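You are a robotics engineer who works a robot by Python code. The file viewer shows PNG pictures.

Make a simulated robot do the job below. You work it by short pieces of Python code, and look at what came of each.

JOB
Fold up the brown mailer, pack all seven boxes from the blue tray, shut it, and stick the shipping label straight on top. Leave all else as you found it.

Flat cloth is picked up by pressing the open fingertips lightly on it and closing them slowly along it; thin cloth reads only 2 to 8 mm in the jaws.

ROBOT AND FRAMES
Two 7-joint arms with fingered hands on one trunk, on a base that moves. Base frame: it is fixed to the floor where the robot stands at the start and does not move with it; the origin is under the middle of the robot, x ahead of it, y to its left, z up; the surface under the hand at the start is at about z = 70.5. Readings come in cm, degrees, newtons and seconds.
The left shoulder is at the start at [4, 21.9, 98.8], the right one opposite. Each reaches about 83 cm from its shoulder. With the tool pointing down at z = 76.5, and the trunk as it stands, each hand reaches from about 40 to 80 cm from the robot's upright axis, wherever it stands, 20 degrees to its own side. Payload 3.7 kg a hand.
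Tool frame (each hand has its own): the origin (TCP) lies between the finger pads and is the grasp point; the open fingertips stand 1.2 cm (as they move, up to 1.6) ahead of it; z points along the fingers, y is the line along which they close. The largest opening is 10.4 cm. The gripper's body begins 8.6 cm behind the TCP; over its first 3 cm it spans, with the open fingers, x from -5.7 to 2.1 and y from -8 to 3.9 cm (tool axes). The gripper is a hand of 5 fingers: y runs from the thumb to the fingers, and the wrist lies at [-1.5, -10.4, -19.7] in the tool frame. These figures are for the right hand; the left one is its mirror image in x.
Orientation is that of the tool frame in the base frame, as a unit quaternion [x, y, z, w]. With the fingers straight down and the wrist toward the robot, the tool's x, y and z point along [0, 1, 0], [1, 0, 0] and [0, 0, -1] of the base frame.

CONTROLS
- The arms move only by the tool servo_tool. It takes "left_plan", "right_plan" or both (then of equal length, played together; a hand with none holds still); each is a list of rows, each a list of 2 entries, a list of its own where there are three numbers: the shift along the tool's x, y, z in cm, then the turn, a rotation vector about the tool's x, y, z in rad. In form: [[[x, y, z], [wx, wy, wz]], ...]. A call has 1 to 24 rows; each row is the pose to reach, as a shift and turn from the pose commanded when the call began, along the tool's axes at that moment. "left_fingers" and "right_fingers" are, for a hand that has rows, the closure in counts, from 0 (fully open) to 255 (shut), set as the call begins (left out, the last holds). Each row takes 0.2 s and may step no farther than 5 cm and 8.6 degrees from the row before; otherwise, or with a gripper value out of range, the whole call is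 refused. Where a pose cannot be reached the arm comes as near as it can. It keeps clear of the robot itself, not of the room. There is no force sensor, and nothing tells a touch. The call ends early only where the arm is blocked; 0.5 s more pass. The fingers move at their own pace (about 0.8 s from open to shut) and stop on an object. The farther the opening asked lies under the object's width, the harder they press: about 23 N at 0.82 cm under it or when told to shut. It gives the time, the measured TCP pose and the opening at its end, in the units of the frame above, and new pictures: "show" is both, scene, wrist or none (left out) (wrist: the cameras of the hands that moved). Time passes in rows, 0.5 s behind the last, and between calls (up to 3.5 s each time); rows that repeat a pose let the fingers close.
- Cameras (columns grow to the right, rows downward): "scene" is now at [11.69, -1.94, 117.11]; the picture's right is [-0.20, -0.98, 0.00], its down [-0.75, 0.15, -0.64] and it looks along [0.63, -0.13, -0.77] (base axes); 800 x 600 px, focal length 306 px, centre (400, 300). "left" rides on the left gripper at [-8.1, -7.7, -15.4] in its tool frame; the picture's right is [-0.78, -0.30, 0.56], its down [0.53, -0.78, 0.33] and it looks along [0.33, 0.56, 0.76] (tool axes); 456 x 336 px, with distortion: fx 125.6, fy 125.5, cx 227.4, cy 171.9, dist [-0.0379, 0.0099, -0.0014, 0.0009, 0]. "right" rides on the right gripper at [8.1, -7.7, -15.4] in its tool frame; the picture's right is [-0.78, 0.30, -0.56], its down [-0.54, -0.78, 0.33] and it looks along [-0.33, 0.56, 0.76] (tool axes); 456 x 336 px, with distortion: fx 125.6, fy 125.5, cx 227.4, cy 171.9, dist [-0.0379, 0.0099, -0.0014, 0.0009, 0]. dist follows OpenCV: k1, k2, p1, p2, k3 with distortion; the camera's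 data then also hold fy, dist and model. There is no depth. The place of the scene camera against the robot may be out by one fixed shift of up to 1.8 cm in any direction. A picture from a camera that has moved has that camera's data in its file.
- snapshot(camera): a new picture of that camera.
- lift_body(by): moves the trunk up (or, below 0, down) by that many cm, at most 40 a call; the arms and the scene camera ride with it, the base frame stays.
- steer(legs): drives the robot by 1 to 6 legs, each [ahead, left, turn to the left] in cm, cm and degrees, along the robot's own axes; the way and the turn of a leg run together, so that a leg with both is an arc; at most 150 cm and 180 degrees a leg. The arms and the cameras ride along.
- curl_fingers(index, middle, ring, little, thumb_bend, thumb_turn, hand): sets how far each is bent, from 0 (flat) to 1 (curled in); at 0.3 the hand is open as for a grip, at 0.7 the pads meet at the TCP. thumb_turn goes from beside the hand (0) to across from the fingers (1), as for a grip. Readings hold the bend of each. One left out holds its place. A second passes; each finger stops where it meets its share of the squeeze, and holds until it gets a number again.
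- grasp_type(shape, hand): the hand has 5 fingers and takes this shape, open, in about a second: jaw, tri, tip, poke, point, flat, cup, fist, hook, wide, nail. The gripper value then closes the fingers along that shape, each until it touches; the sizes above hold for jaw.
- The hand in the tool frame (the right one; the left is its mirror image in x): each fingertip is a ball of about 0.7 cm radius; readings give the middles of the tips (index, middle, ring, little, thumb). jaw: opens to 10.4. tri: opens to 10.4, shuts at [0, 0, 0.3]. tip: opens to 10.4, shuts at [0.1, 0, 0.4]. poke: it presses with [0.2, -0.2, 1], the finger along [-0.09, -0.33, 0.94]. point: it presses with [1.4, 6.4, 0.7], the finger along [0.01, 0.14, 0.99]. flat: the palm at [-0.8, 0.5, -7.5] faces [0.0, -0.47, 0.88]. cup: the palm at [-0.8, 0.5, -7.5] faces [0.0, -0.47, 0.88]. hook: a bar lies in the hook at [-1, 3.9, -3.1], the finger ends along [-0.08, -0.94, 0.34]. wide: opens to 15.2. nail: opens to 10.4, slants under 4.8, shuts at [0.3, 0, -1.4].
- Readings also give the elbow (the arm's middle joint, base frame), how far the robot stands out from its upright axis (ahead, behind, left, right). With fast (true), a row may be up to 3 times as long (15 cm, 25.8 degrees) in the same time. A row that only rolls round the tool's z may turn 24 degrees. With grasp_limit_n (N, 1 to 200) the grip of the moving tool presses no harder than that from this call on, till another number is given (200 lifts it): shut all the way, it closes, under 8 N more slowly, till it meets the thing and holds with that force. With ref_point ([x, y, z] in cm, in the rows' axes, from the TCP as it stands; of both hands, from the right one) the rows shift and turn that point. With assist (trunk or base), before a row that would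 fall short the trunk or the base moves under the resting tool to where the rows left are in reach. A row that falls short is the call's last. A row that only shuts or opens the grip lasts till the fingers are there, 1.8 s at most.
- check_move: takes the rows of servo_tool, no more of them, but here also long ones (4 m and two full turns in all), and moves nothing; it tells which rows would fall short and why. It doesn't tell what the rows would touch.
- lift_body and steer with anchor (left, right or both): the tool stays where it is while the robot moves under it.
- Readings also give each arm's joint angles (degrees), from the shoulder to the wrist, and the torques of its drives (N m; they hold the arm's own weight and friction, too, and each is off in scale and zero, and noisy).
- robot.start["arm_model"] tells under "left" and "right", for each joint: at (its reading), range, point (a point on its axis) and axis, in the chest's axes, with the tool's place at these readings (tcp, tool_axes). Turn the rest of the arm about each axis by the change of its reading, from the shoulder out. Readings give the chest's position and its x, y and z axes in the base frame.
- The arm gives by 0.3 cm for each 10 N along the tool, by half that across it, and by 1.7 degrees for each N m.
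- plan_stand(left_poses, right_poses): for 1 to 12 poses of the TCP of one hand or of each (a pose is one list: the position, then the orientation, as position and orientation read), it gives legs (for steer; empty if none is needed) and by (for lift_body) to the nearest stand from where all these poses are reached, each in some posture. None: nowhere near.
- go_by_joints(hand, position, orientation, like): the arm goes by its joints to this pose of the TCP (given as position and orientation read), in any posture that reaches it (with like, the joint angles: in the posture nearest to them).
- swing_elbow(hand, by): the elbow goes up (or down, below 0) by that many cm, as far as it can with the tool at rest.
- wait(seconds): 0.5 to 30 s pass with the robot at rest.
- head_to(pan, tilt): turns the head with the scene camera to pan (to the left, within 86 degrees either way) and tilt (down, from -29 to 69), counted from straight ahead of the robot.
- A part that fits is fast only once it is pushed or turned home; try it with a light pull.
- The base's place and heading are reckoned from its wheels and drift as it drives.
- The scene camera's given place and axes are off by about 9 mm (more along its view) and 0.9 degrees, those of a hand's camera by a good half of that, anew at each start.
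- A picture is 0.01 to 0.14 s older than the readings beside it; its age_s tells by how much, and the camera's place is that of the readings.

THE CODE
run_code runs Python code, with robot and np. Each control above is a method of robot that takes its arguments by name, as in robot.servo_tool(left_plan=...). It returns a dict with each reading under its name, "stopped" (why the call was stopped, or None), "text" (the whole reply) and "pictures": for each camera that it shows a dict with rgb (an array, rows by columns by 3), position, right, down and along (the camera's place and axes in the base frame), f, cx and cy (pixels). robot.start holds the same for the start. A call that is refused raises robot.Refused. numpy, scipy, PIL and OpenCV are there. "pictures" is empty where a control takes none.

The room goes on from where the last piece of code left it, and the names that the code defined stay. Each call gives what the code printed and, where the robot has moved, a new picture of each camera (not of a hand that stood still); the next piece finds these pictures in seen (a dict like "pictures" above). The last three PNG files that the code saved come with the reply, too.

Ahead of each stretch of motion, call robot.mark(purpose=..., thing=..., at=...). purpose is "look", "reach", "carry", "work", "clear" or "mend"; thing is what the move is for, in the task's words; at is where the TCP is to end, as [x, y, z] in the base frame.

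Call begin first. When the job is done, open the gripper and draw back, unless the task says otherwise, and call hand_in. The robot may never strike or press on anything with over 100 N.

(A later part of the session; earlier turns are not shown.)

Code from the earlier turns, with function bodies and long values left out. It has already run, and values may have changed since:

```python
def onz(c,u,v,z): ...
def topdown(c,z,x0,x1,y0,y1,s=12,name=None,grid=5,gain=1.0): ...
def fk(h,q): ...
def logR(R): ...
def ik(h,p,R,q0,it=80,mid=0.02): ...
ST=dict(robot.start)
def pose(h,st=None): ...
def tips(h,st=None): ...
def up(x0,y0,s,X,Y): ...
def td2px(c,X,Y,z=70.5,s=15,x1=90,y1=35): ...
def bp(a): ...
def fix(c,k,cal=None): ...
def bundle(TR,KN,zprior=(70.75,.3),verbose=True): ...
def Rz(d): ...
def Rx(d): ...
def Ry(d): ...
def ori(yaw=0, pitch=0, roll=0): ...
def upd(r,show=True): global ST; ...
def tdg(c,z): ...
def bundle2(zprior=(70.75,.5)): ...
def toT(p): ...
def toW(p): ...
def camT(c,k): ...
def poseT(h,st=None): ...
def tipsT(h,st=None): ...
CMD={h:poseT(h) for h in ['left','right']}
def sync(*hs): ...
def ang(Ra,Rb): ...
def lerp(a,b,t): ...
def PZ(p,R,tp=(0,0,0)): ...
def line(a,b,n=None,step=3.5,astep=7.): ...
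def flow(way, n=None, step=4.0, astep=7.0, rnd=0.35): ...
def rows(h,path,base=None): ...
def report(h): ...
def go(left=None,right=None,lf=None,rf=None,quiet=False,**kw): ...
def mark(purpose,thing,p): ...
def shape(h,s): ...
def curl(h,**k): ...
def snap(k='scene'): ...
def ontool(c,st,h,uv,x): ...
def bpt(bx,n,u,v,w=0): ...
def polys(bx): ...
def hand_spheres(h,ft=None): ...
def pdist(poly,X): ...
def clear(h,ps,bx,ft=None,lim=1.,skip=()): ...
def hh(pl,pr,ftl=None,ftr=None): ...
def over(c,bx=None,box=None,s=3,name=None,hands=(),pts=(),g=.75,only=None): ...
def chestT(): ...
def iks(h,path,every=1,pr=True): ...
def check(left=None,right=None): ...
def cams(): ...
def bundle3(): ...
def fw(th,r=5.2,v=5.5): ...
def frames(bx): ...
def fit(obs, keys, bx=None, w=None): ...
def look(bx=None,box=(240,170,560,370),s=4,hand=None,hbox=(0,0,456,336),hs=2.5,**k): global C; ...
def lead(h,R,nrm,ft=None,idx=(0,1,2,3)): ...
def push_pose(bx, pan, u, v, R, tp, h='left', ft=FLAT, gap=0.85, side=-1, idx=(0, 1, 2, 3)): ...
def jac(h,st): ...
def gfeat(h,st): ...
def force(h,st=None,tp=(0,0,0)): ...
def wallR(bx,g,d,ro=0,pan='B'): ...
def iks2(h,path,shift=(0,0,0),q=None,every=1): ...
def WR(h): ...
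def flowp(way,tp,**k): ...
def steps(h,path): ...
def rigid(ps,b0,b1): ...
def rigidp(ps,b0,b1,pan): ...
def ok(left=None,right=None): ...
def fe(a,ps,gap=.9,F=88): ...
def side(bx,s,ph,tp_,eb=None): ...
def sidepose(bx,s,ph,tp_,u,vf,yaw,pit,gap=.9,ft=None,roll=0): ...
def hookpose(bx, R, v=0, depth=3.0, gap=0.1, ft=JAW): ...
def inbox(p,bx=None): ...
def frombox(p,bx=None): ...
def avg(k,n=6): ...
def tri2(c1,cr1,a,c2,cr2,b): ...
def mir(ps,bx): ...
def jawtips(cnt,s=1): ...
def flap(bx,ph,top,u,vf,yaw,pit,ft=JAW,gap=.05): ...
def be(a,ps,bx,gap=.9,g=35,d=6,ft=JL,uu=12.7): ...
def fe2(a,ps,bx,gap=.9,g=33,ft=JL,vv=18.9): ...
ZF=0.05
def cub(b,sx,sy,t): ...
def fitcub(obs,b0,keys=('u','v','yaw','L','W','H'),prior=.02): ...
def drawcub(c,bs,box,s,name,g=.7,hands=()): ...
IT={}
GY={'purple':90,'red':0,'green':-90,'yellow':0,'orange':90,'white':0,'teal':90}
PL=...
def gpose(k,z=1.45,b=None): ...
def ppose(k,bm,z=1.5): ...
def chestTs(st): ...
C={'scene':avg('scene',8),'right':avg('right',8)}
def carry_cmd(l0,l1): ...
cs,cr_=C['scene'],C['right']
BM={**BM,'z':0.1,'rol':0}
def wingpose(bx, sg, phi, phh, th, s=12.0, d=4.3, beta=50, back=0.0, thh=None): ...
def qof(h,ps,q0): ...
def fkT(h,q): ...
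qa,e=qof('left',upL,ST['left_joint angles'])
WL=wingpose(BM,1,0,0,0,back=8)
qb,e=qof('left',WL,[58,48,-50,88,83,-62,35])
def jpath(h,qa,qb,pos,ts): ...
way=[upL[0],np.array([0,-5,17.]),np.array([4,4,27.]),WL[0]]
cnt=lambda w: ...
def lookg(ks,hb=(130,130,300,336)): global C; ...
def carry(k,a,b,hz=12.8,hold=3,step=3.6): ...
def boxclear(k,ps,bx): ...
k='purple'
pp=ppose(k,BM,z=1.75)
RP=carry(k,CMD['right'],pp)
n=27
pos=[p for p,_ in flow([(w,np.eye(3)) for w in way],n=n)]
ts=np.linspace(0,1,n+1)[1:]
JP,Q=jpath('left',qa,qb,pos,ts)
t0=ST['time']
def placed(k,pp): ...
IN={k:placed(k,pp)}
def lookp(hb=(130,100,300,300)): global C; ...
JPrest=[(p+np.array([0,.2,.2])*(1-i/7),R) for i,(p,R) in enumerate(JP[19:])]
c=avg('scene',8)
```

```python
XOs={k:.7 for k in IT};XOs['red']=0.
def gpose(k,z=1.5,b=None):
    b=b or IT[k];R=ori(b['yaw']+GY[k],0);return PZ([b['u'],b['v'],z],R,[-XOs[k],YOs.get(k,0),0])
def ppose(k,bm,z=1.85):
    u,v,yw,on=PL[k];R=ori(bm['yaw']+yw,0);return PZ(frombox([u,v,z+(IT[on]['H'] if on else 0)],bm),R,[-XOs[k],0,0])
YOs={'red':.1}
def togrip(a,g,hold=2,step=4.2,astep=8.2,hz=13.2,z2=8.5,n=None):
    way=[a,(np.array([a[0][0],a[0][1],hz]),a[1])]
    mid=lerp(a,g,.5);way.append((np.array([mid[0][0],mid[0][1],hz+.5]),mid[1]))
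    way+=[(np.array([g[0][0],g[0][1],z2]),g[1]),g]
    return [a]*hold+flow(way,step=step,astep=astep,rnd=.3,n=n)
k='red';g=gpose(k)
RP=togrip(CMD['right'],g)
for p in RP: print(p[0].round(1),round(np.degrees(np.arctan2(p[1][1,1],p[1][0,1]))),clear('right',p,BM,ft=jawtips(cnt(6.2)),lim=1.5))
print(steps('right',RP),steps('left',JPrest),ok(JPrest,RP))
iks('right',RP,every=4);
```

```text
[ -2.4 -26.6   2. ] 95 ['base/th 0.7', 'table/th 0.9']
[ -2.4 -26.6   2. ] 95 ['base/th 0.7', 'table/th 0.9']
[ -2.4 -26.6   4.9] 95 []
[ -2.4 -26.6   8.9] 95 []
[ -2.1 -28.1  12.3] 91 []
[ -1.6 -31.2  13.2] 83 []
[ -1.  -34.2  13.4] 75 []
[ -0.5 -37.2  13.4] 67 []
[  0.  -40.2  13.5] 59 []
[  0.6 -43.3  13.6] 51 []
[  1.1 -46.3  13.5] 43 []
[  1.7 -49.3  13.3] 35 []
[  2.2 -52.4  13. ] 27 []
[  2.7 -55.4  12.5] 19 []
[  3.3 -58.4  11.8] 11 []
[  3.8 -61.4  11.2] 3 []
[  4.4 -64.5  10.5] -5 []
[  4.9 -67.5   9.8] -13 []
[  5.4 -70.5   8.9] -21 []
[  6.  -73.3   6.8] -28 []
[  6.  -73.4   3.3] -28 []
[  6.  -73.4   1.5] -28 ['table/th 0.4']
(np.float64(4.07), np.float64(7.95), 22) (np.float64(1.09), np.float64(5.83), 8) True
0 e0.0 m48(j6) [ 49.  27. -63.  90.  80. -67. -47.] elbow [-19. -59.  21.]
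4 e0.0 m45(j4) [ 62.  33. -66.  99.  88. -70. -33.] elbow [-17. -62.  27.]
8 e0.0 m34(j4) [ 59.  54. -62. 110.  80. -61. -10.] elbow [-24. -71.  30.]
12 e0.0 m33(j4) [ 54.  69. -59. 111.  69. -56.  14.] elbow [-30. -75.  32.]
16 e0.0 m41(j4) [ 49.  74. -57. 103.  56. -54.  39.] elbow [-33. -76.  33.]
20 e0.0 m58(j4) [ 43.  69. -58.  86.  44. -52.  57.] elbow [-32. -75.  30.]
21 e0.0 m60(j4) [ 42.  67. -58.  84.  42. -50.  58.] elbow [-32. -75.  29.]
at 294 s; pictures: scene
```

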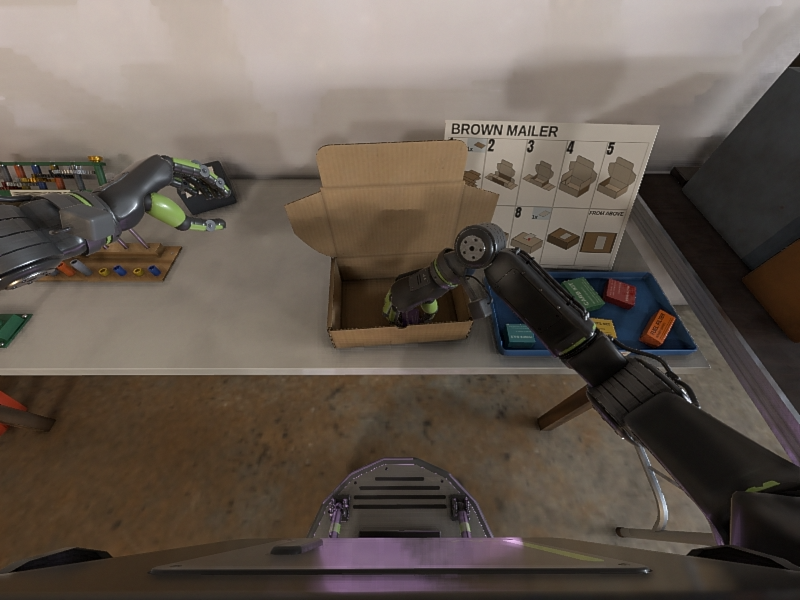

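```python
def togrip(a,g,hold=2,step=4.2,astep=8.2,hz=13.2,z2=9.,n=None):
    way=[a,(np.array([a[0][0],a[0][1],hz]),a[1])]
    mid=lerp(a,g,.5);way.append((np.array([mid[0][0],mid[0][1],hz+.5]),mid[1]))
    way+=[(np.array([g[0][0],g[0][1],z2]),g[1]),(g[0]+[0,0,2.2],g[1])]
    return [a]*hold+flow(way,step=step,astep=astep,rnd=.3,n=n)+[(g[0]+[0,0,.7],g[1]),g]
RP=togrip(CMD['right'],g);print(steps('right',RP),[p[0][2].round(1) for p in RP[-6:]])
mark('reach','red box',g[0])
go(JPrest,RP,rf=cnt(6.2))
lookg(['red','green'])
```

```text
(np.float64(4.0), np.float64(7.8), 24) [np.float64(9.7), np.float64(8.5), np.float64(5.5), np.float64(3.7), np.float64(2.2), np.float64(1.5)]
left T [ 9.31 -1.92 26.04] err [ 0.03 -0.02  0.01] rot err [-0.01  0.18 -0.22] w 3.23 q [ 83.  67. -79. 102.  89. -43.  53.] tau [12.35, 0.98, 8.5, 1.43, 0.06, 1.01, -0.11]
right T [  5.88 -73.43   1.37] err [-0.09 -0.01 -0.13] rot err [0.1  0.05 0.05] w 6.29 q [ 16.  43.  -3.  85.  26. -68.  29.] tau [8.6, 9.7, 4.45, 4.8, -0.27, 0.47, -0.15]
at 300 s; pictures: scene, right, left, a.png, b.png
```

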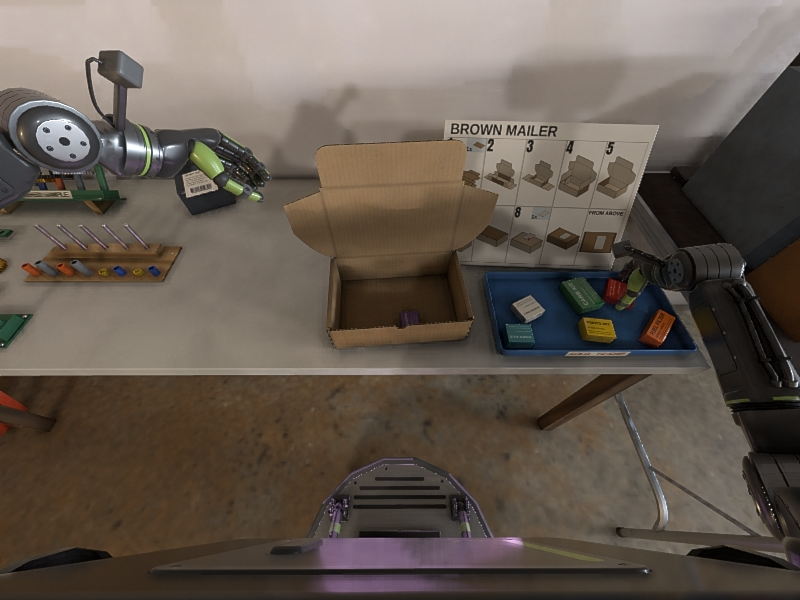

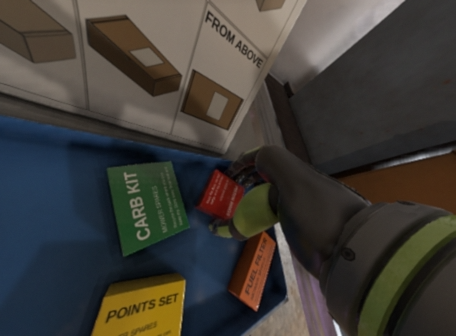

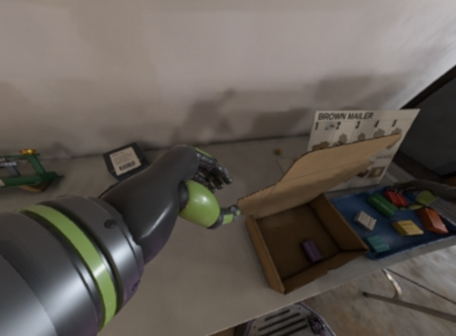

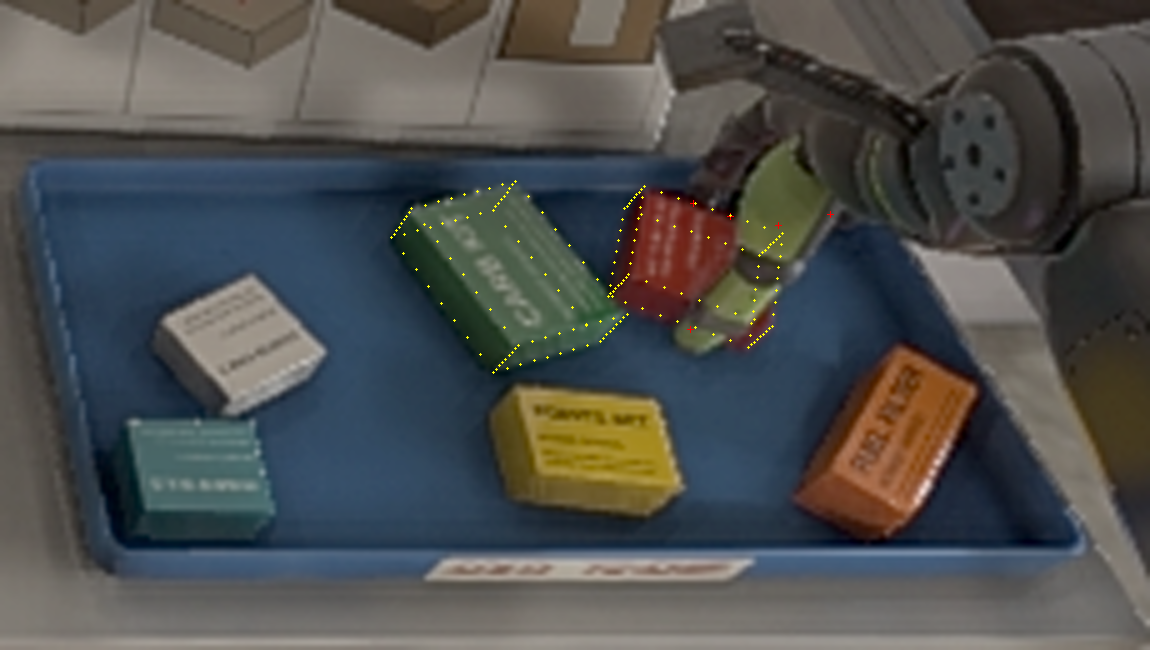

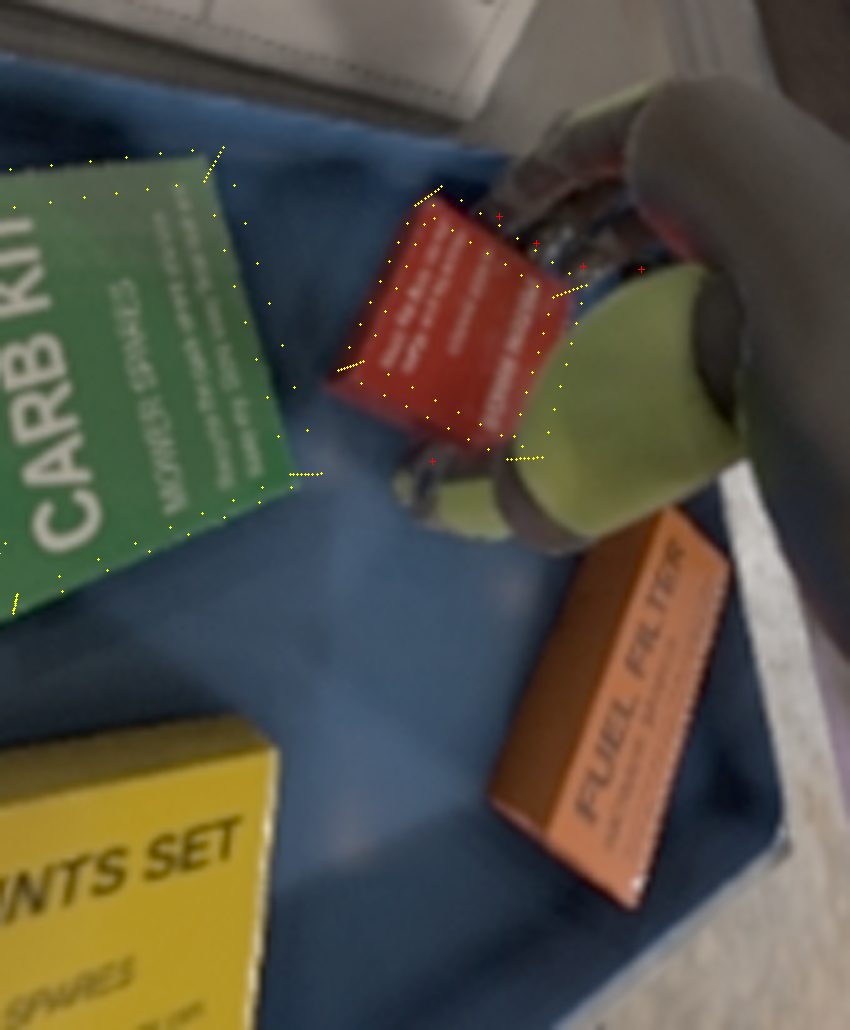

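```python
C['left']=avg('left',6);C['scene']=avg('scene',6)
over(C['scene'],BM,(270,130,510,360),4,'a.png',g=.8);over(C['left'],BM,(220,110,440,310),5,'b.png',g=.7)
pp=ppose(k,BM);RP=carry(k,CMD['right'],pp,hold=2,step=4.1)
for p in RP[2:]: print(p[0].round(1),boxclear(k,p,BM),clear('right',p,BM,ft=jawtips(cnt(6.2)),lim=1.5),hh(CMD['left'],p,jawtips(170,-1),jawtips(120))[0])
print(steps('right',RP),ok(None,RP))
```

```text
[  6.  -73.4   4.3] 30.2 [] 57.0
[  6.  -73.4   8.4] 29.1 [] 56.9
[  5.9 -72.1  11.8] 27.3 [] 55.8
[  5.7 -68.3  13. ] 23.8 [] 52.3
[  5.5 -64.3  13.5] 20.1 [] 48.6
[  5.3 -60.2  13.7] 16.4 [] 44.9
[  5.1 -56.2  13.8] 12.5 [] 41.3
[  5.  -52.2  13.8] 8.7 [] 37.6
[  4.8 -48.1  13.8] 5.6 [] 34.1
[  4.6 -44.1  13.8] 4.4 [] 30.6
[  4.4 -40.1  13.8] 4.3 [] 27.1
[  4.2 -36.   13.8] 4.3 [] 23.8
[  4.  -32.   13.8] 4.2 ['lid/midP 1.4'] 20.7
[  3.8 -28.   13.7] 4.2 ['lid/midP 1.1'] 17.7
[  3.6 -23.9  13.4] 4.1 ['lid/midP 0.9'] 15.1
[  3.4 -19.9  12.8] 4.1 ['lid/midP 0.7'] 12.8
[  3.3 -16.4  11.1] 2.5 ['lid/midP 0.6'] 11.1
[  3.2 -16.    7.2] 1.5 ['lid/midP 0.6'] 11.0
[  3.2 -16.    3.8] 1.5 ['B/midP 0.6', 'lid/midP 0.6'] 11.9
[  3.2 -16.    1.9] 1.5 ['base/th 0.7', 'B/midP 0.6', 'lid/midP 1.3', 'table/th 0.9'] 12.7
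(np.float64(4.04), np.float64(2.32), 22) True
at 300 s; pictures: scene, a.png, b.png
```

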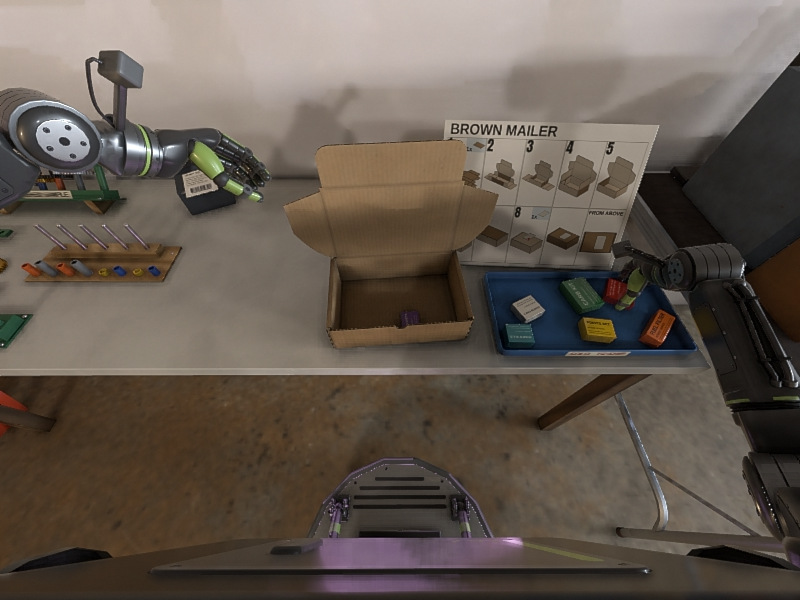

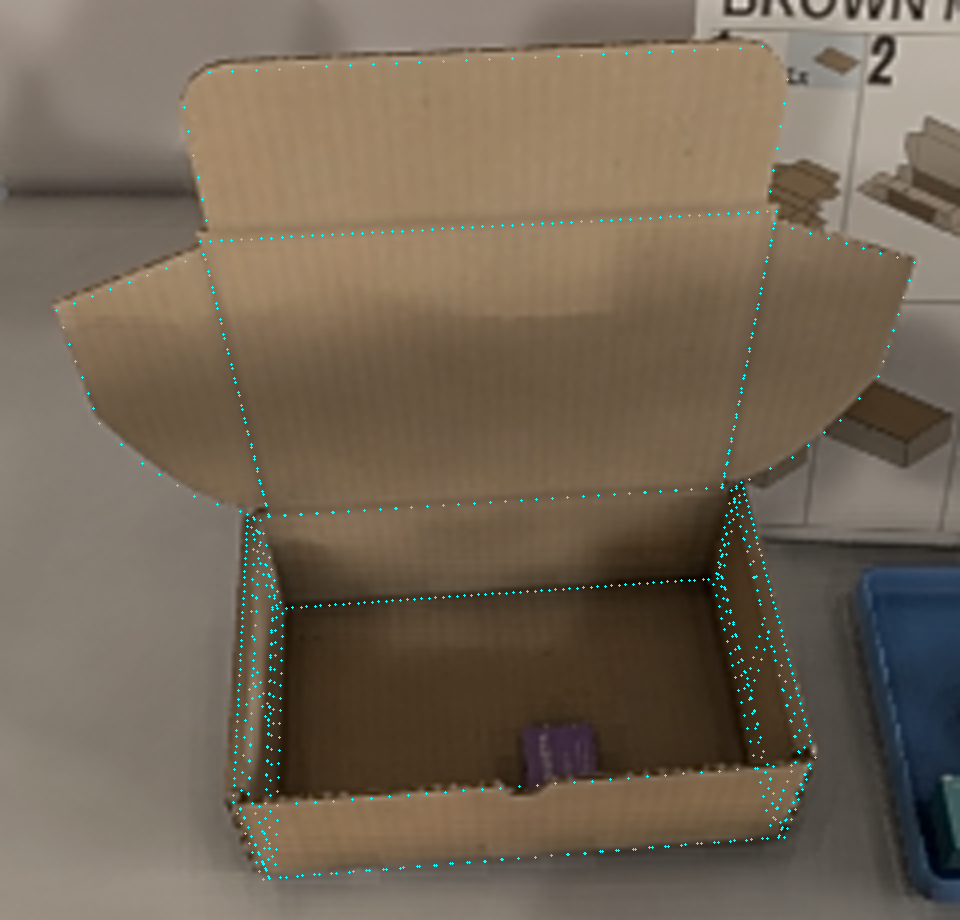

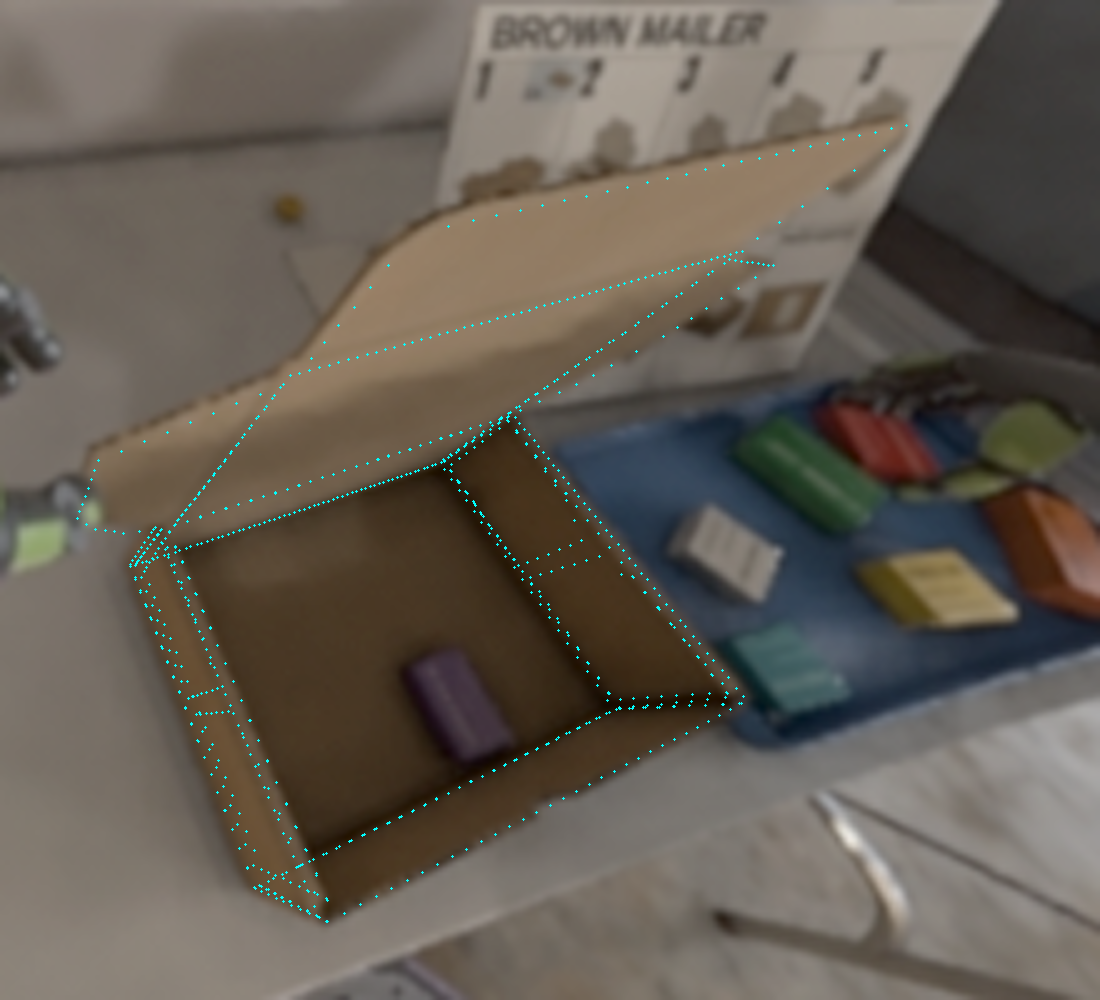

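```python
PL['red']=(0.5,8.0,0,None);PL['white']=(0.5,8.0,0,'red')
BM={**BM,'z':.25}
def carry(k,a,b,hz=12.8,hold=2,step=4.1,off=-.8):
    top=max(hz,b[0][2]+6)
    way=[a,(np.array([a[0][0],a[0][1],top+1]),lerp(a,b,.1)[1]),(np.array([b[0][0]+off,b[0][1],top+1]),b[1]),(b[0]+[0,0,.8],b[1])]
    return [a]*hold+flow(way,step=step,rnd=.3)+[b]
pp=ppose(k,BM,z=1.55);RP=carry(k,CMD['right'],pp)
print([(boxclear(k,p,BM),clear('right',p,BM,ft=jawtips(cnt(6.2)),lim=1.5)) for p in RP[-6:]],steps('right',RP))
mark('carry','red box',pp[0])
go(None,RP,rf=cnt(IT[k]['L']-1.3),grasp_limit_n=12)
print(ST['right_fingertips'])
IN[k]=placed(k,pp);lookp()
```

```text
[(np.float64(5.6), []), (np.float64(2.9), []), (np.float64(1.5), []), (np.float64(1.5), []), (np.float64(1.5), ['base/th 1.2']), (np.float64(1.5), ['base/th 0.4', 'table/th 0.7'])] (np.float64(4.01), np.float64(2.29), 23)
right T [  2.24 -16.14   2.17] err [-0.1  -0.06  0.37] rot err [ 0.32 -0.01  0.32] w 4.86 q [ 49.   4. -73.  88.  13. -85.  69.] tau [12.35, -2.63, 4.93, 4.36, -0.57, 0.24, -0.21]
[[0.59, 3.09, 0.39], [-1.09, 3.24, 0.41], [-2.73, 3.11, 0.03], [-4.3, 2.72, -1.2], [-0.01, -3.43, 0.3]]
at 306 s; pictures: scene, right, a.png, b.png
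```

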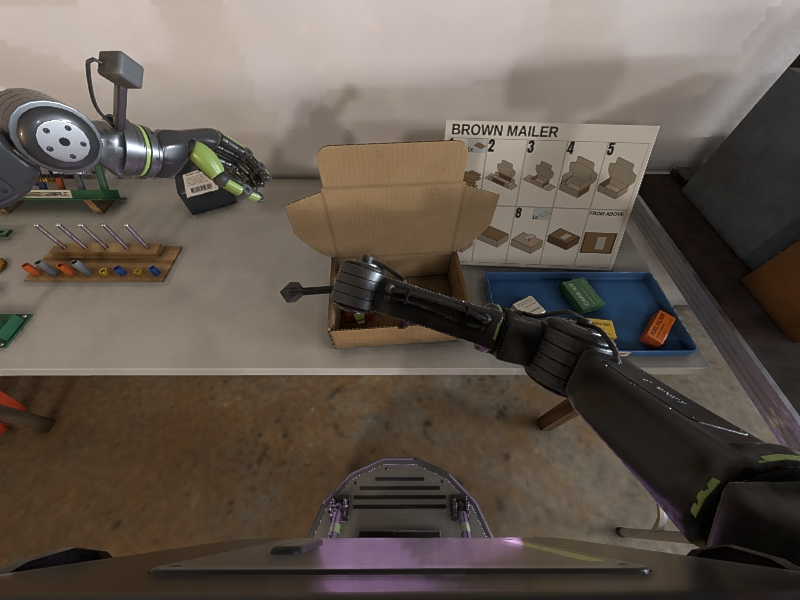

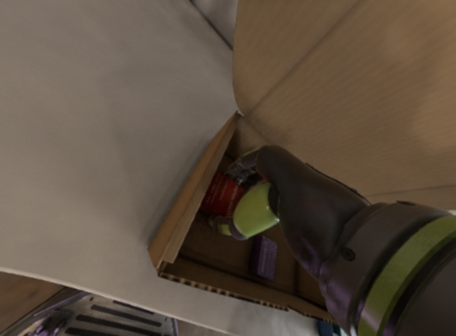

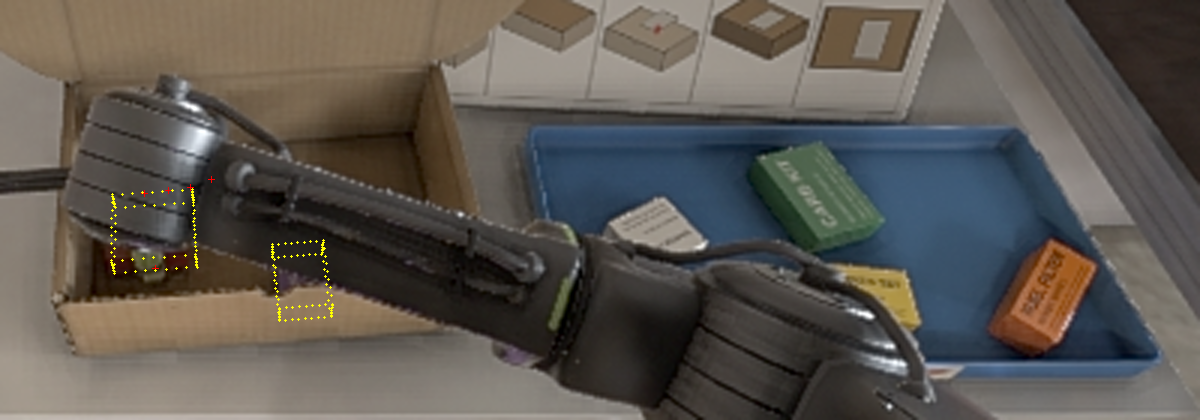

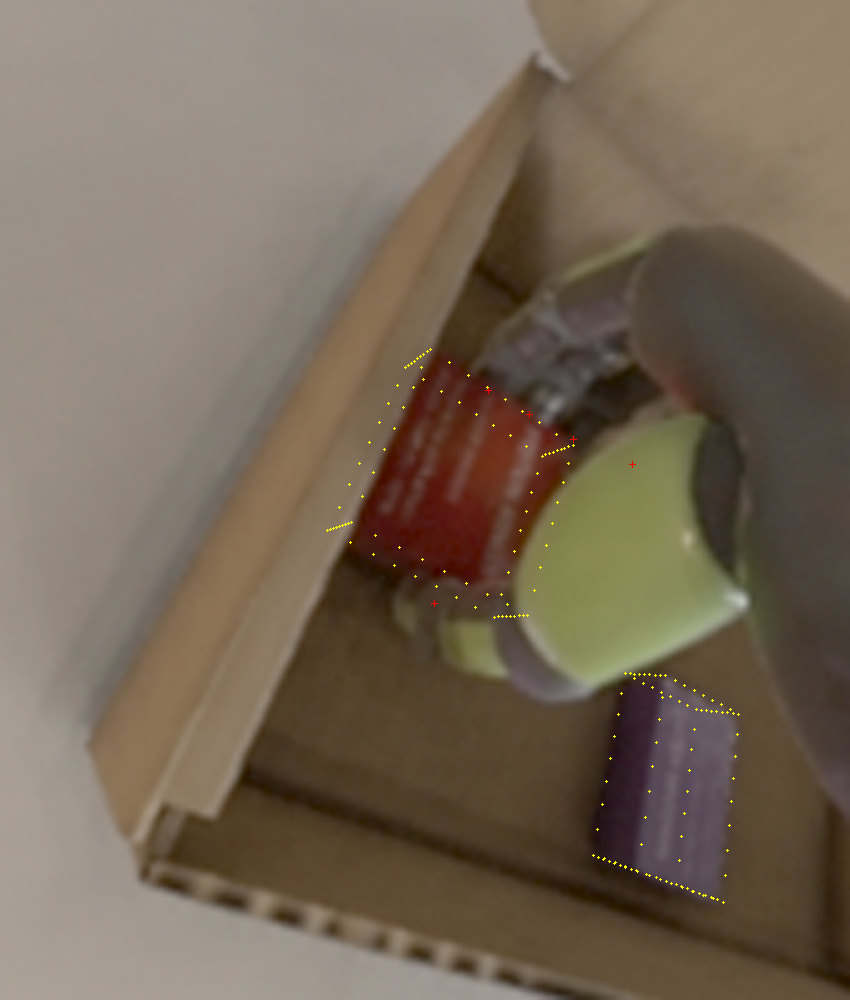

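```python
IT['green'].update(v=-64.45,W=5.3)
k='green';g=gpose(k,z=1.6)
RP=togrip(CMD['right'],g)
cl_=[clear('right',p,BM,ft=jawtips(cnt(6.4)),lim=1.2) for p in RP[3:-2]];print(cl_,steps('right',RP))
if ok(None,RP) and not any(cl_):
    mark('reach','green box',g[0])
    go(None,RP,rf=cnt(6.4))
    lookg(['green','yellow'])
```

```text
[[], [], [], [], [], [], [], [], [], [], [], [], [], [], []] (np.float64(4.18), np.float64(6.75), 20)
right T [  6.05 -64.38   1.69] err [-0.01 -0.13  0.09] rot err [ 0.11  0.01 -0.07] w 6.52 q [ 44.  46. -52.  86.  24. -97. 102.] tau [12.01, 5.8, 5.42, 2.88, -0.64, -0.25, -0.19]
at 312 s; pictures: scene, right, a.png, b.png
```

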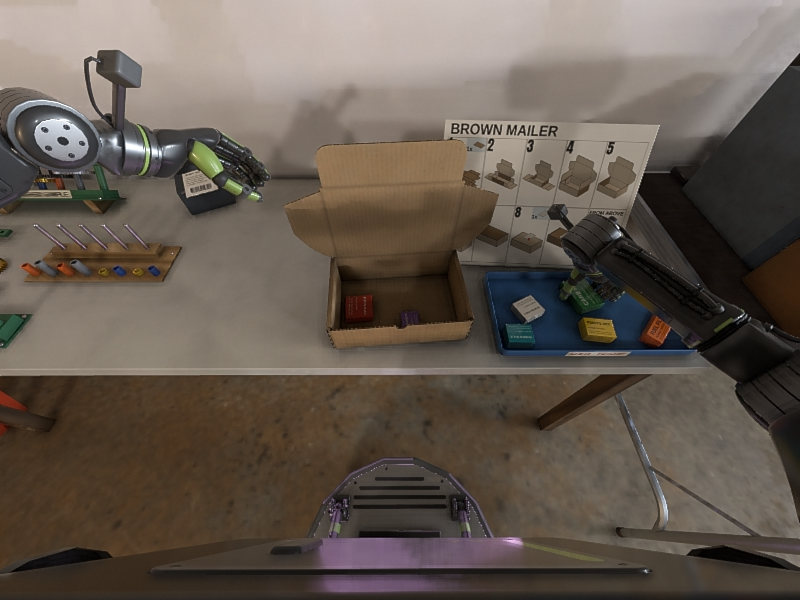

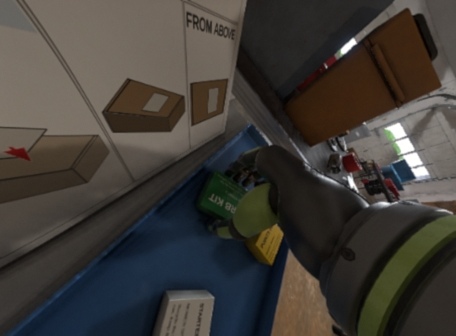

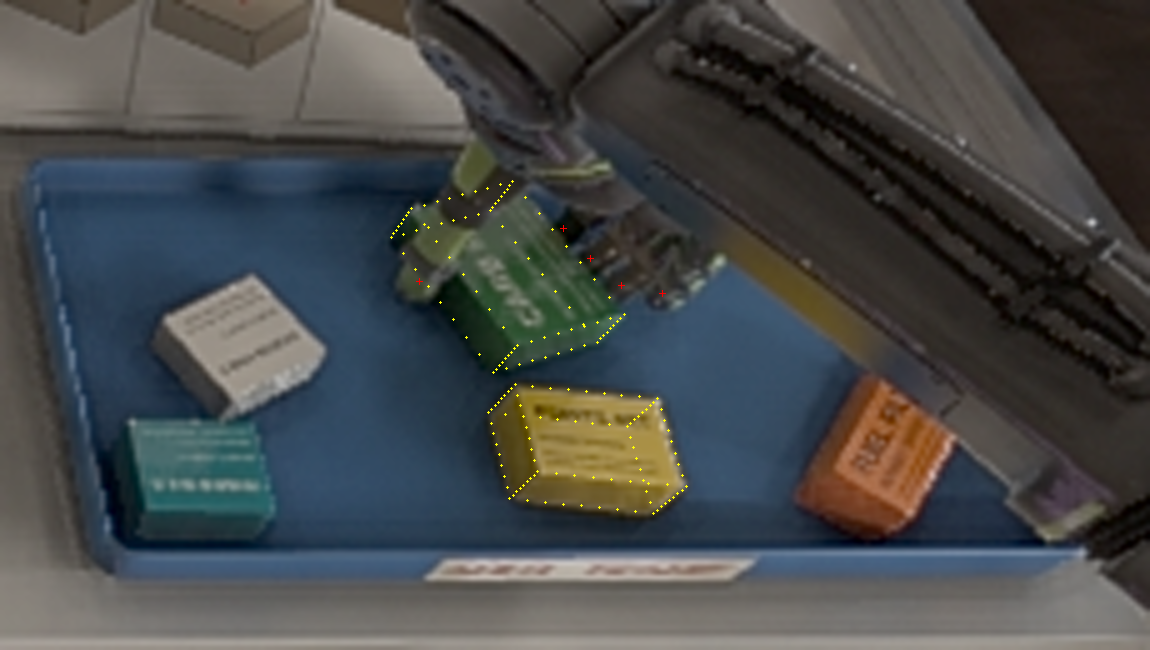

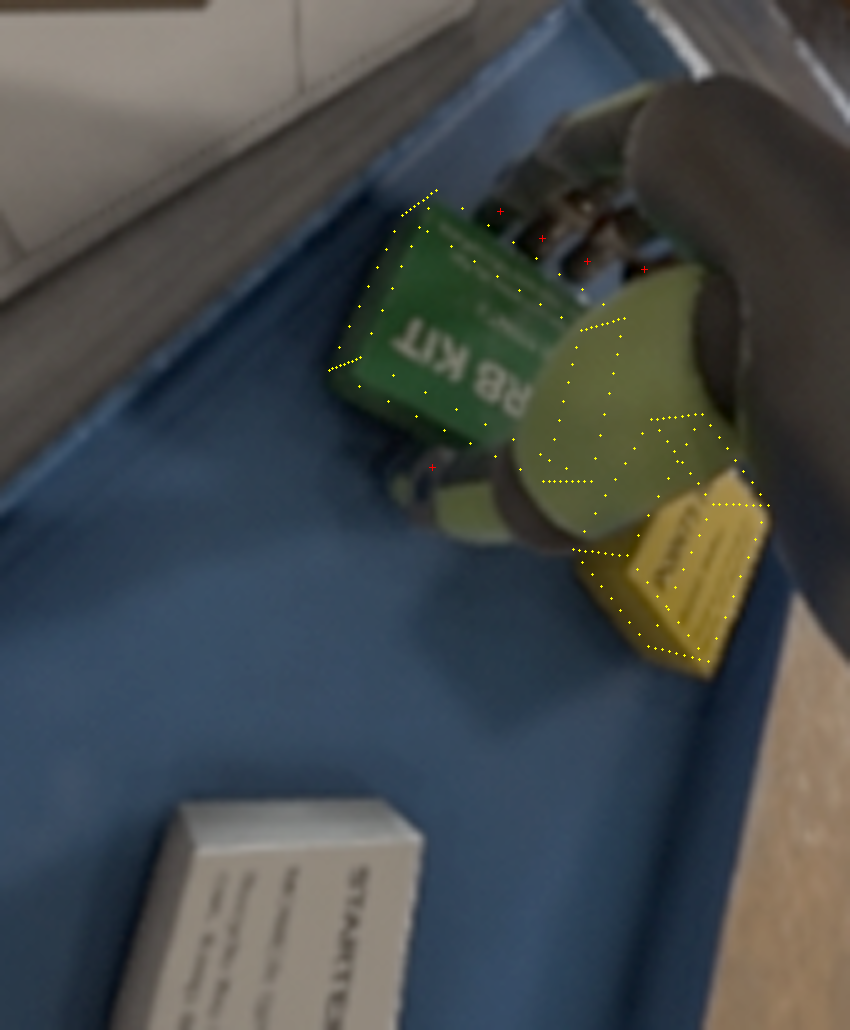

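```python
cs2=C['scene']
print('purple far edge',[inbox(onz(cs2,*up(270,130,4,X,Y),2.3),BM).round(2) for X,Y in[(530,727),(592,725)]])
PL['green']=(1.25,0.7,0,None);PL['orange']=(1.25,0.7,0,'green')
pp=ppose(k,BM,z=1.9);RP=carry(k,CMD['right'],pp)
cl_=[clear('right',p,BM,ft=jawtips(cnt(5.3)),lim=.7) for p in RP[:-2]];print(cl_,[boxclear(k,p,BM) for p in RP],steps('right',RP))
if ok(None,RP) and not any(cl_):
    mark('carry','green box',pp[0])
    go(None,RP,rf=cnt(IT[k]['W']-1.3),grasp_limit_n=12)
    print(ST['right_fingertips'])
    IN[k]=placed(k,pp);lookp()
```

```text
purple far edge [array([-2.24, -0.75,  2.05]), array([-2.4 , -3.97,  2.05])]
[['table/th 0.5'], ['table/th 0.5'], [], [], [], [], [], [], [], [], [], [], [], [], [], [], []] [np.float64(22.6), np.float64(22.6), np.float64(21.4), np.float64(19.8), np.float64(17.8), np.float64(14.3), np.float64(11.1), np.float64(8.6), np.float64(5.6), np.float64(4.1), np.float64(4.1), np.float64(4.1), np.float64(4.1), np.float64(4.8), np.float64(5.0), np.float64(4.9), np.float64(4.6), np.float64(4.5), np.float64(4.5)] (np.float64(4.05), np.float64(6.92), 19)
at 312 s; pictures: scene
```

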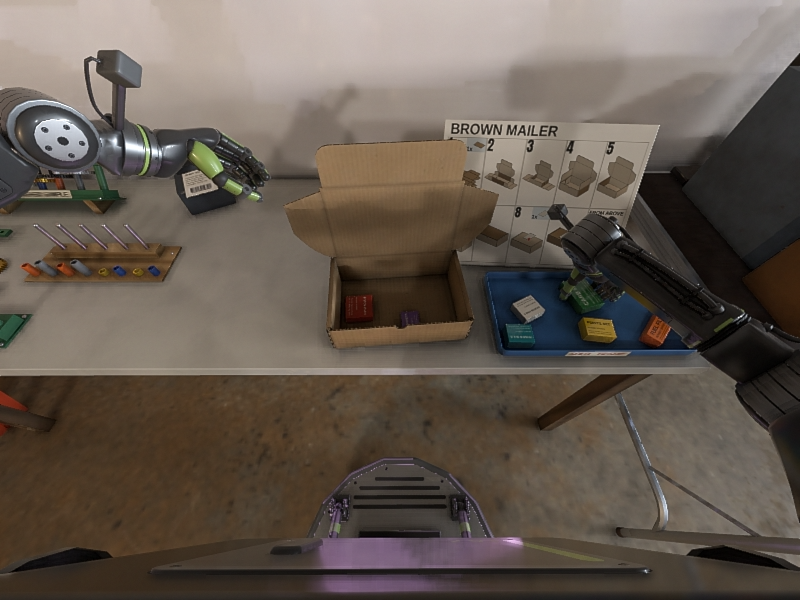

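```python
PL['green']=(1.05,0.6,0,None);PL['orange']=(1.05,0.6,0,'green')
def docarry(k,w,z,**kw):
    global pp
    pp=ppose(k,BM,z=z);RP=carry(k,CMD['right'],pp,**kw)
    cl_=[clear('right',p,BM,ft=jawtips(cnt(w)),lim=.7) for p in RP[3:-2]];print([c for c in cl_ if c],min(boxclear(k,p,BM) for p in RP),steps('right',RP))
    if ok(None,RP) and not any(cl_):
        mark('carry',k+' box',pp[0])
        go(None,RP,rf=cnt(w-1.3),grasp_limit_n=12)
        print(ST['right_fingertips'])
        IN[k]=placed(k,pp);lookp()
docarry('green',5.3,1.9)
```

```text
[] 4.1 (np.float64(4.05), np.float64(6.91), 19)
right T [  3.47 -22.64   2.28] err [0.01 0.06 0.13] rot err [ 0.24 -0.09 -0.09] w 4.88 q [ 52.  15. -75.  96.  19. -82.  70.] tau [13.41, -0.85, 5.58, 3.93, -0.65, 0.2, -0.18]
[[0.56, 3.21, 0.44], [-1.08, 3.19, 0.43], [-2.72, 3.11, -0.06], [-4.31, 2.94, -1.26], [-0.01, -3.28, 0.38]]
at 317 s; pictures: scene, right, a.png, b.png
```

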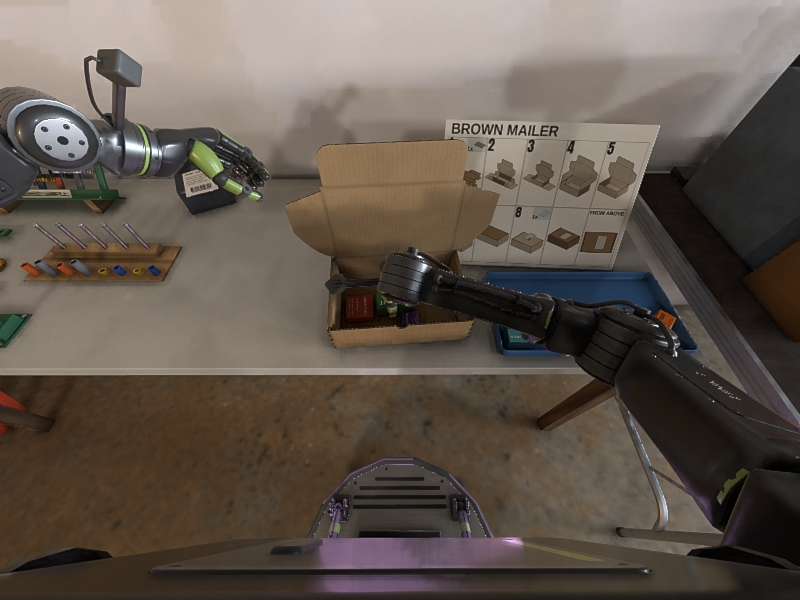

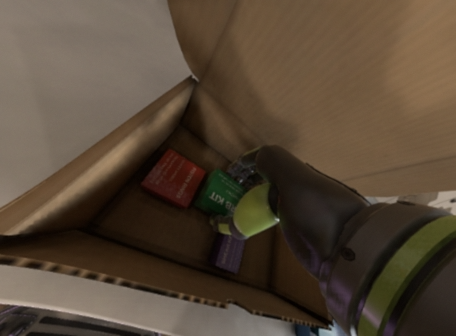

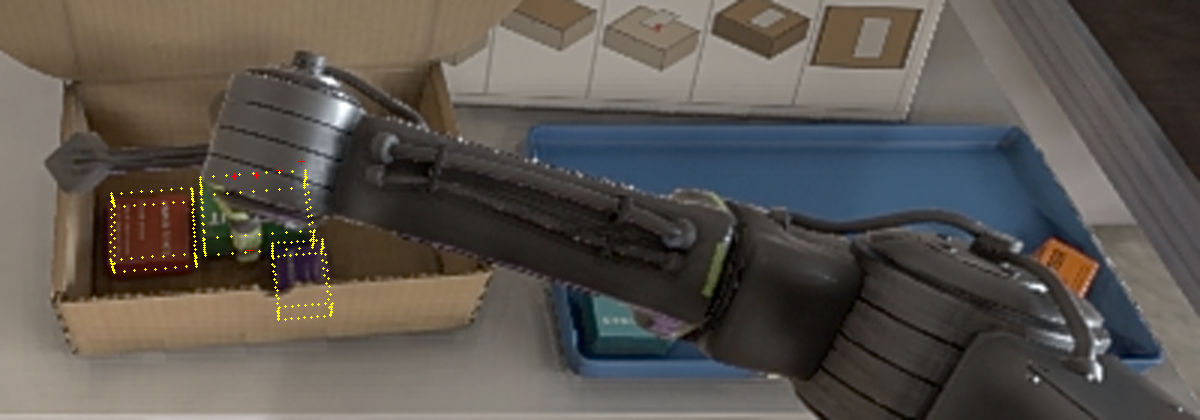

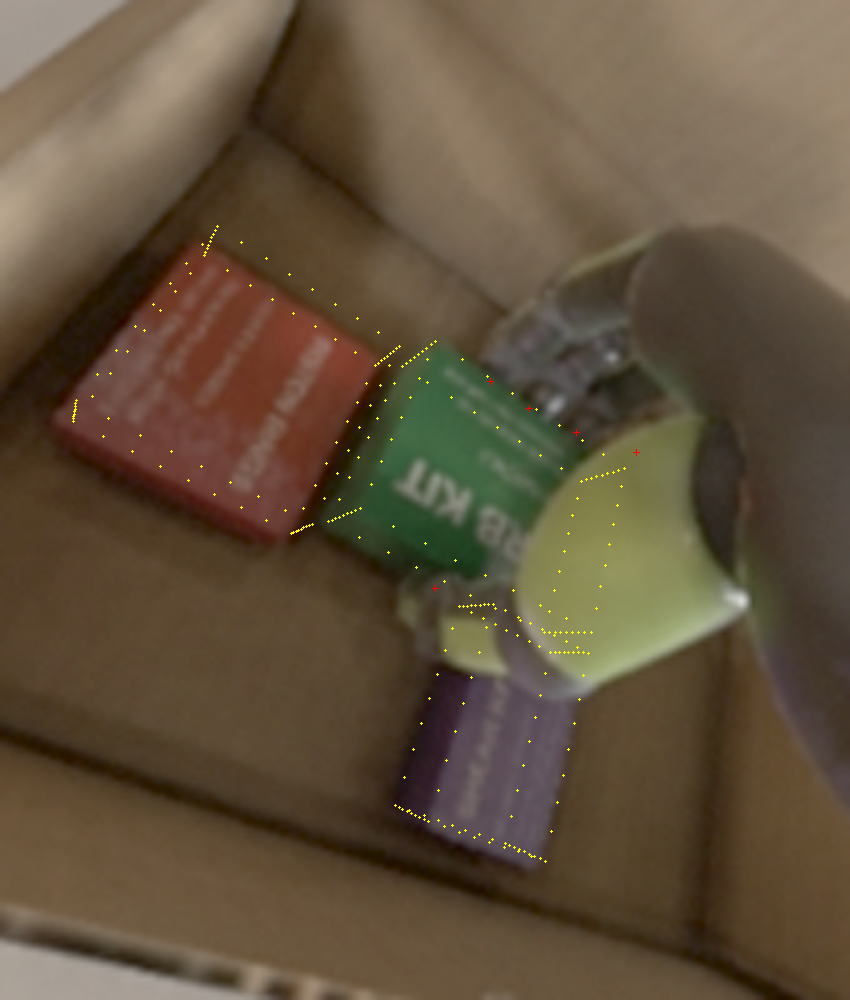

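```python
GY['yellow']=90;XOs['yellow']=.3;PL['yellow']=(.9,-6.0,0,None);PL['teal']=(.9,-6.0,0,'yellow')
def dogrip(k,w,z=1.6,show=None,**kw):
    global g
    g=gpose(k,z=z);RP=togrip(CMD['right'],g,**kw)
    cl_=[clear('right',p,BM,ft=jawtips(cnt(w)),lim=.7) for p in RP[3:-2]];print([c for c in cl_ if c],steps('right',RP))
    if ok(None,RP) and not any(cl_):
        mark('reach',k+' box',g[0])
        go(None,RP,rf=cnt(w))
        lookg(show or [k])
k='yellow';dogrip(k,6.3)
```

```text
[] (np.float64(4.06), np.float64(7.44), 19)
right T [ -3.8  -64.67   1.67] err [-0.06 -0.03  0.07] rot err [ 0.23 -0.03 -0.03] w 6.28 q [ 42.  68. -56.  75. 116. -71. -91.] tau [9.5, 9.15, 5.76, 1.18, 0.72, -0.09, -0.15]
at 322 s; pictures: scene, right, a.png, b.png
```

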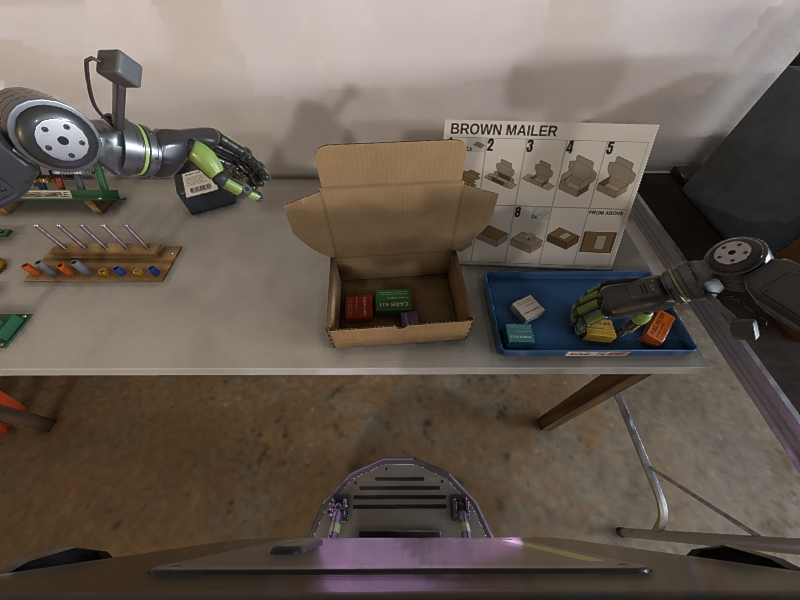

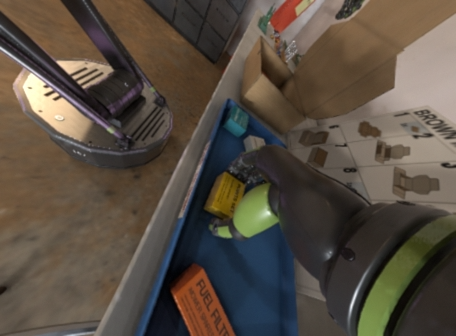

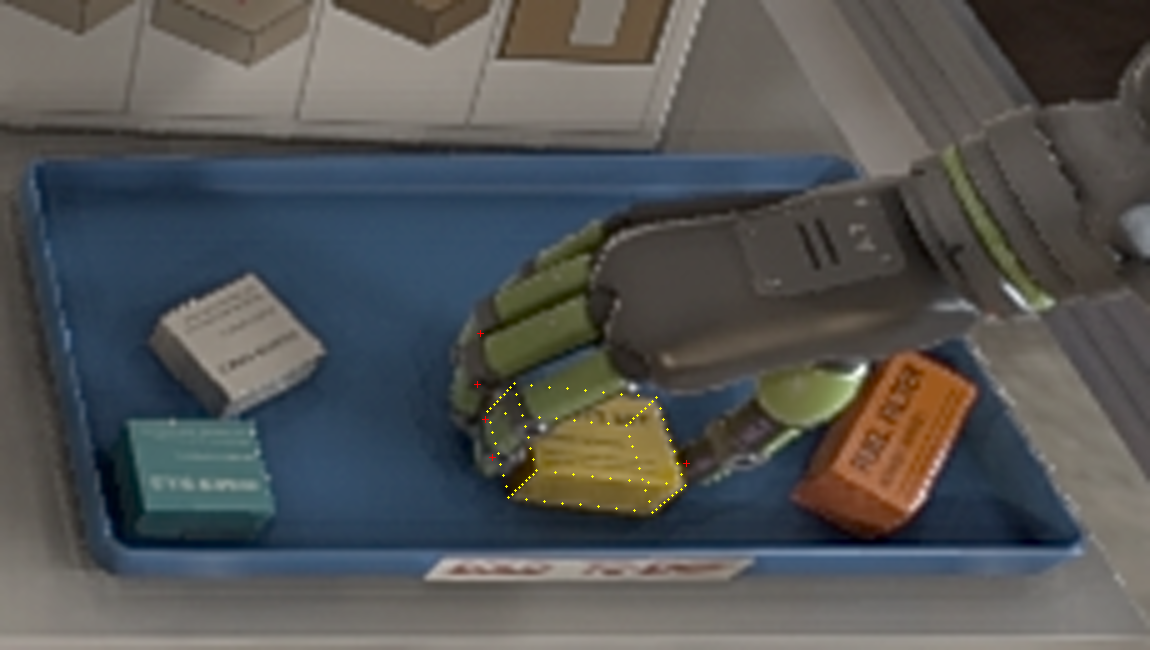

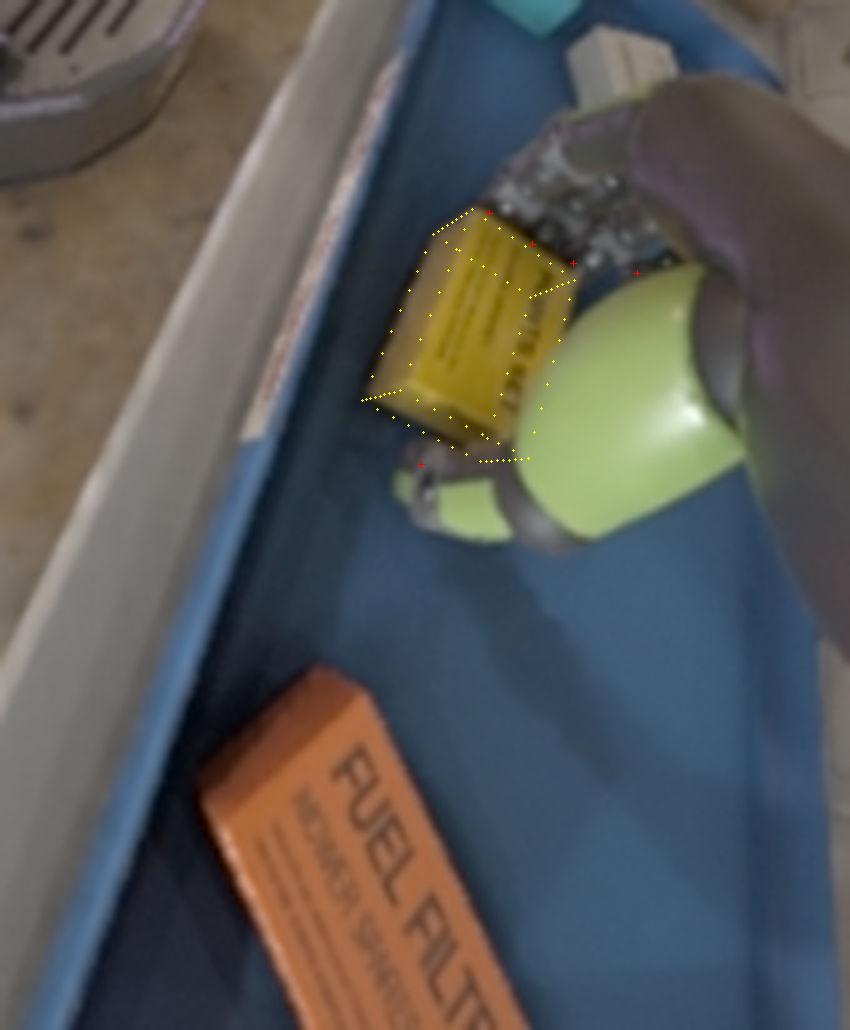

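```python
drawcub(C['scene'],list(IN.values()),(320,250,480,350),6,'c.png',g=.55)
docarry('yellow',5.5,1.9)
```

```text
[] 3.7 (np.float64(4.0), np.float64(6.83), 19)
right T [  3.97 -29.37   3.49] err [0.07 0.33 1.34] rot err [0.25 0.24 0.  ] w 4.35 q [ 52.  26. -72. 102.  24. -79.  66.] tau [3.76, 2.51, -1.22, -0.85, 0.65, -0.55, -0.38]
[[0.59, 2.77, 0.39], [-1.01, 2.82, 0.41], [-2.79, 2.84, 0.09], [-4.18, 3.02, -1.15], [-0.2, -2.88, 0.2]]
at 327 s; pictures: scene, right, c.png, a.png, b.png
```

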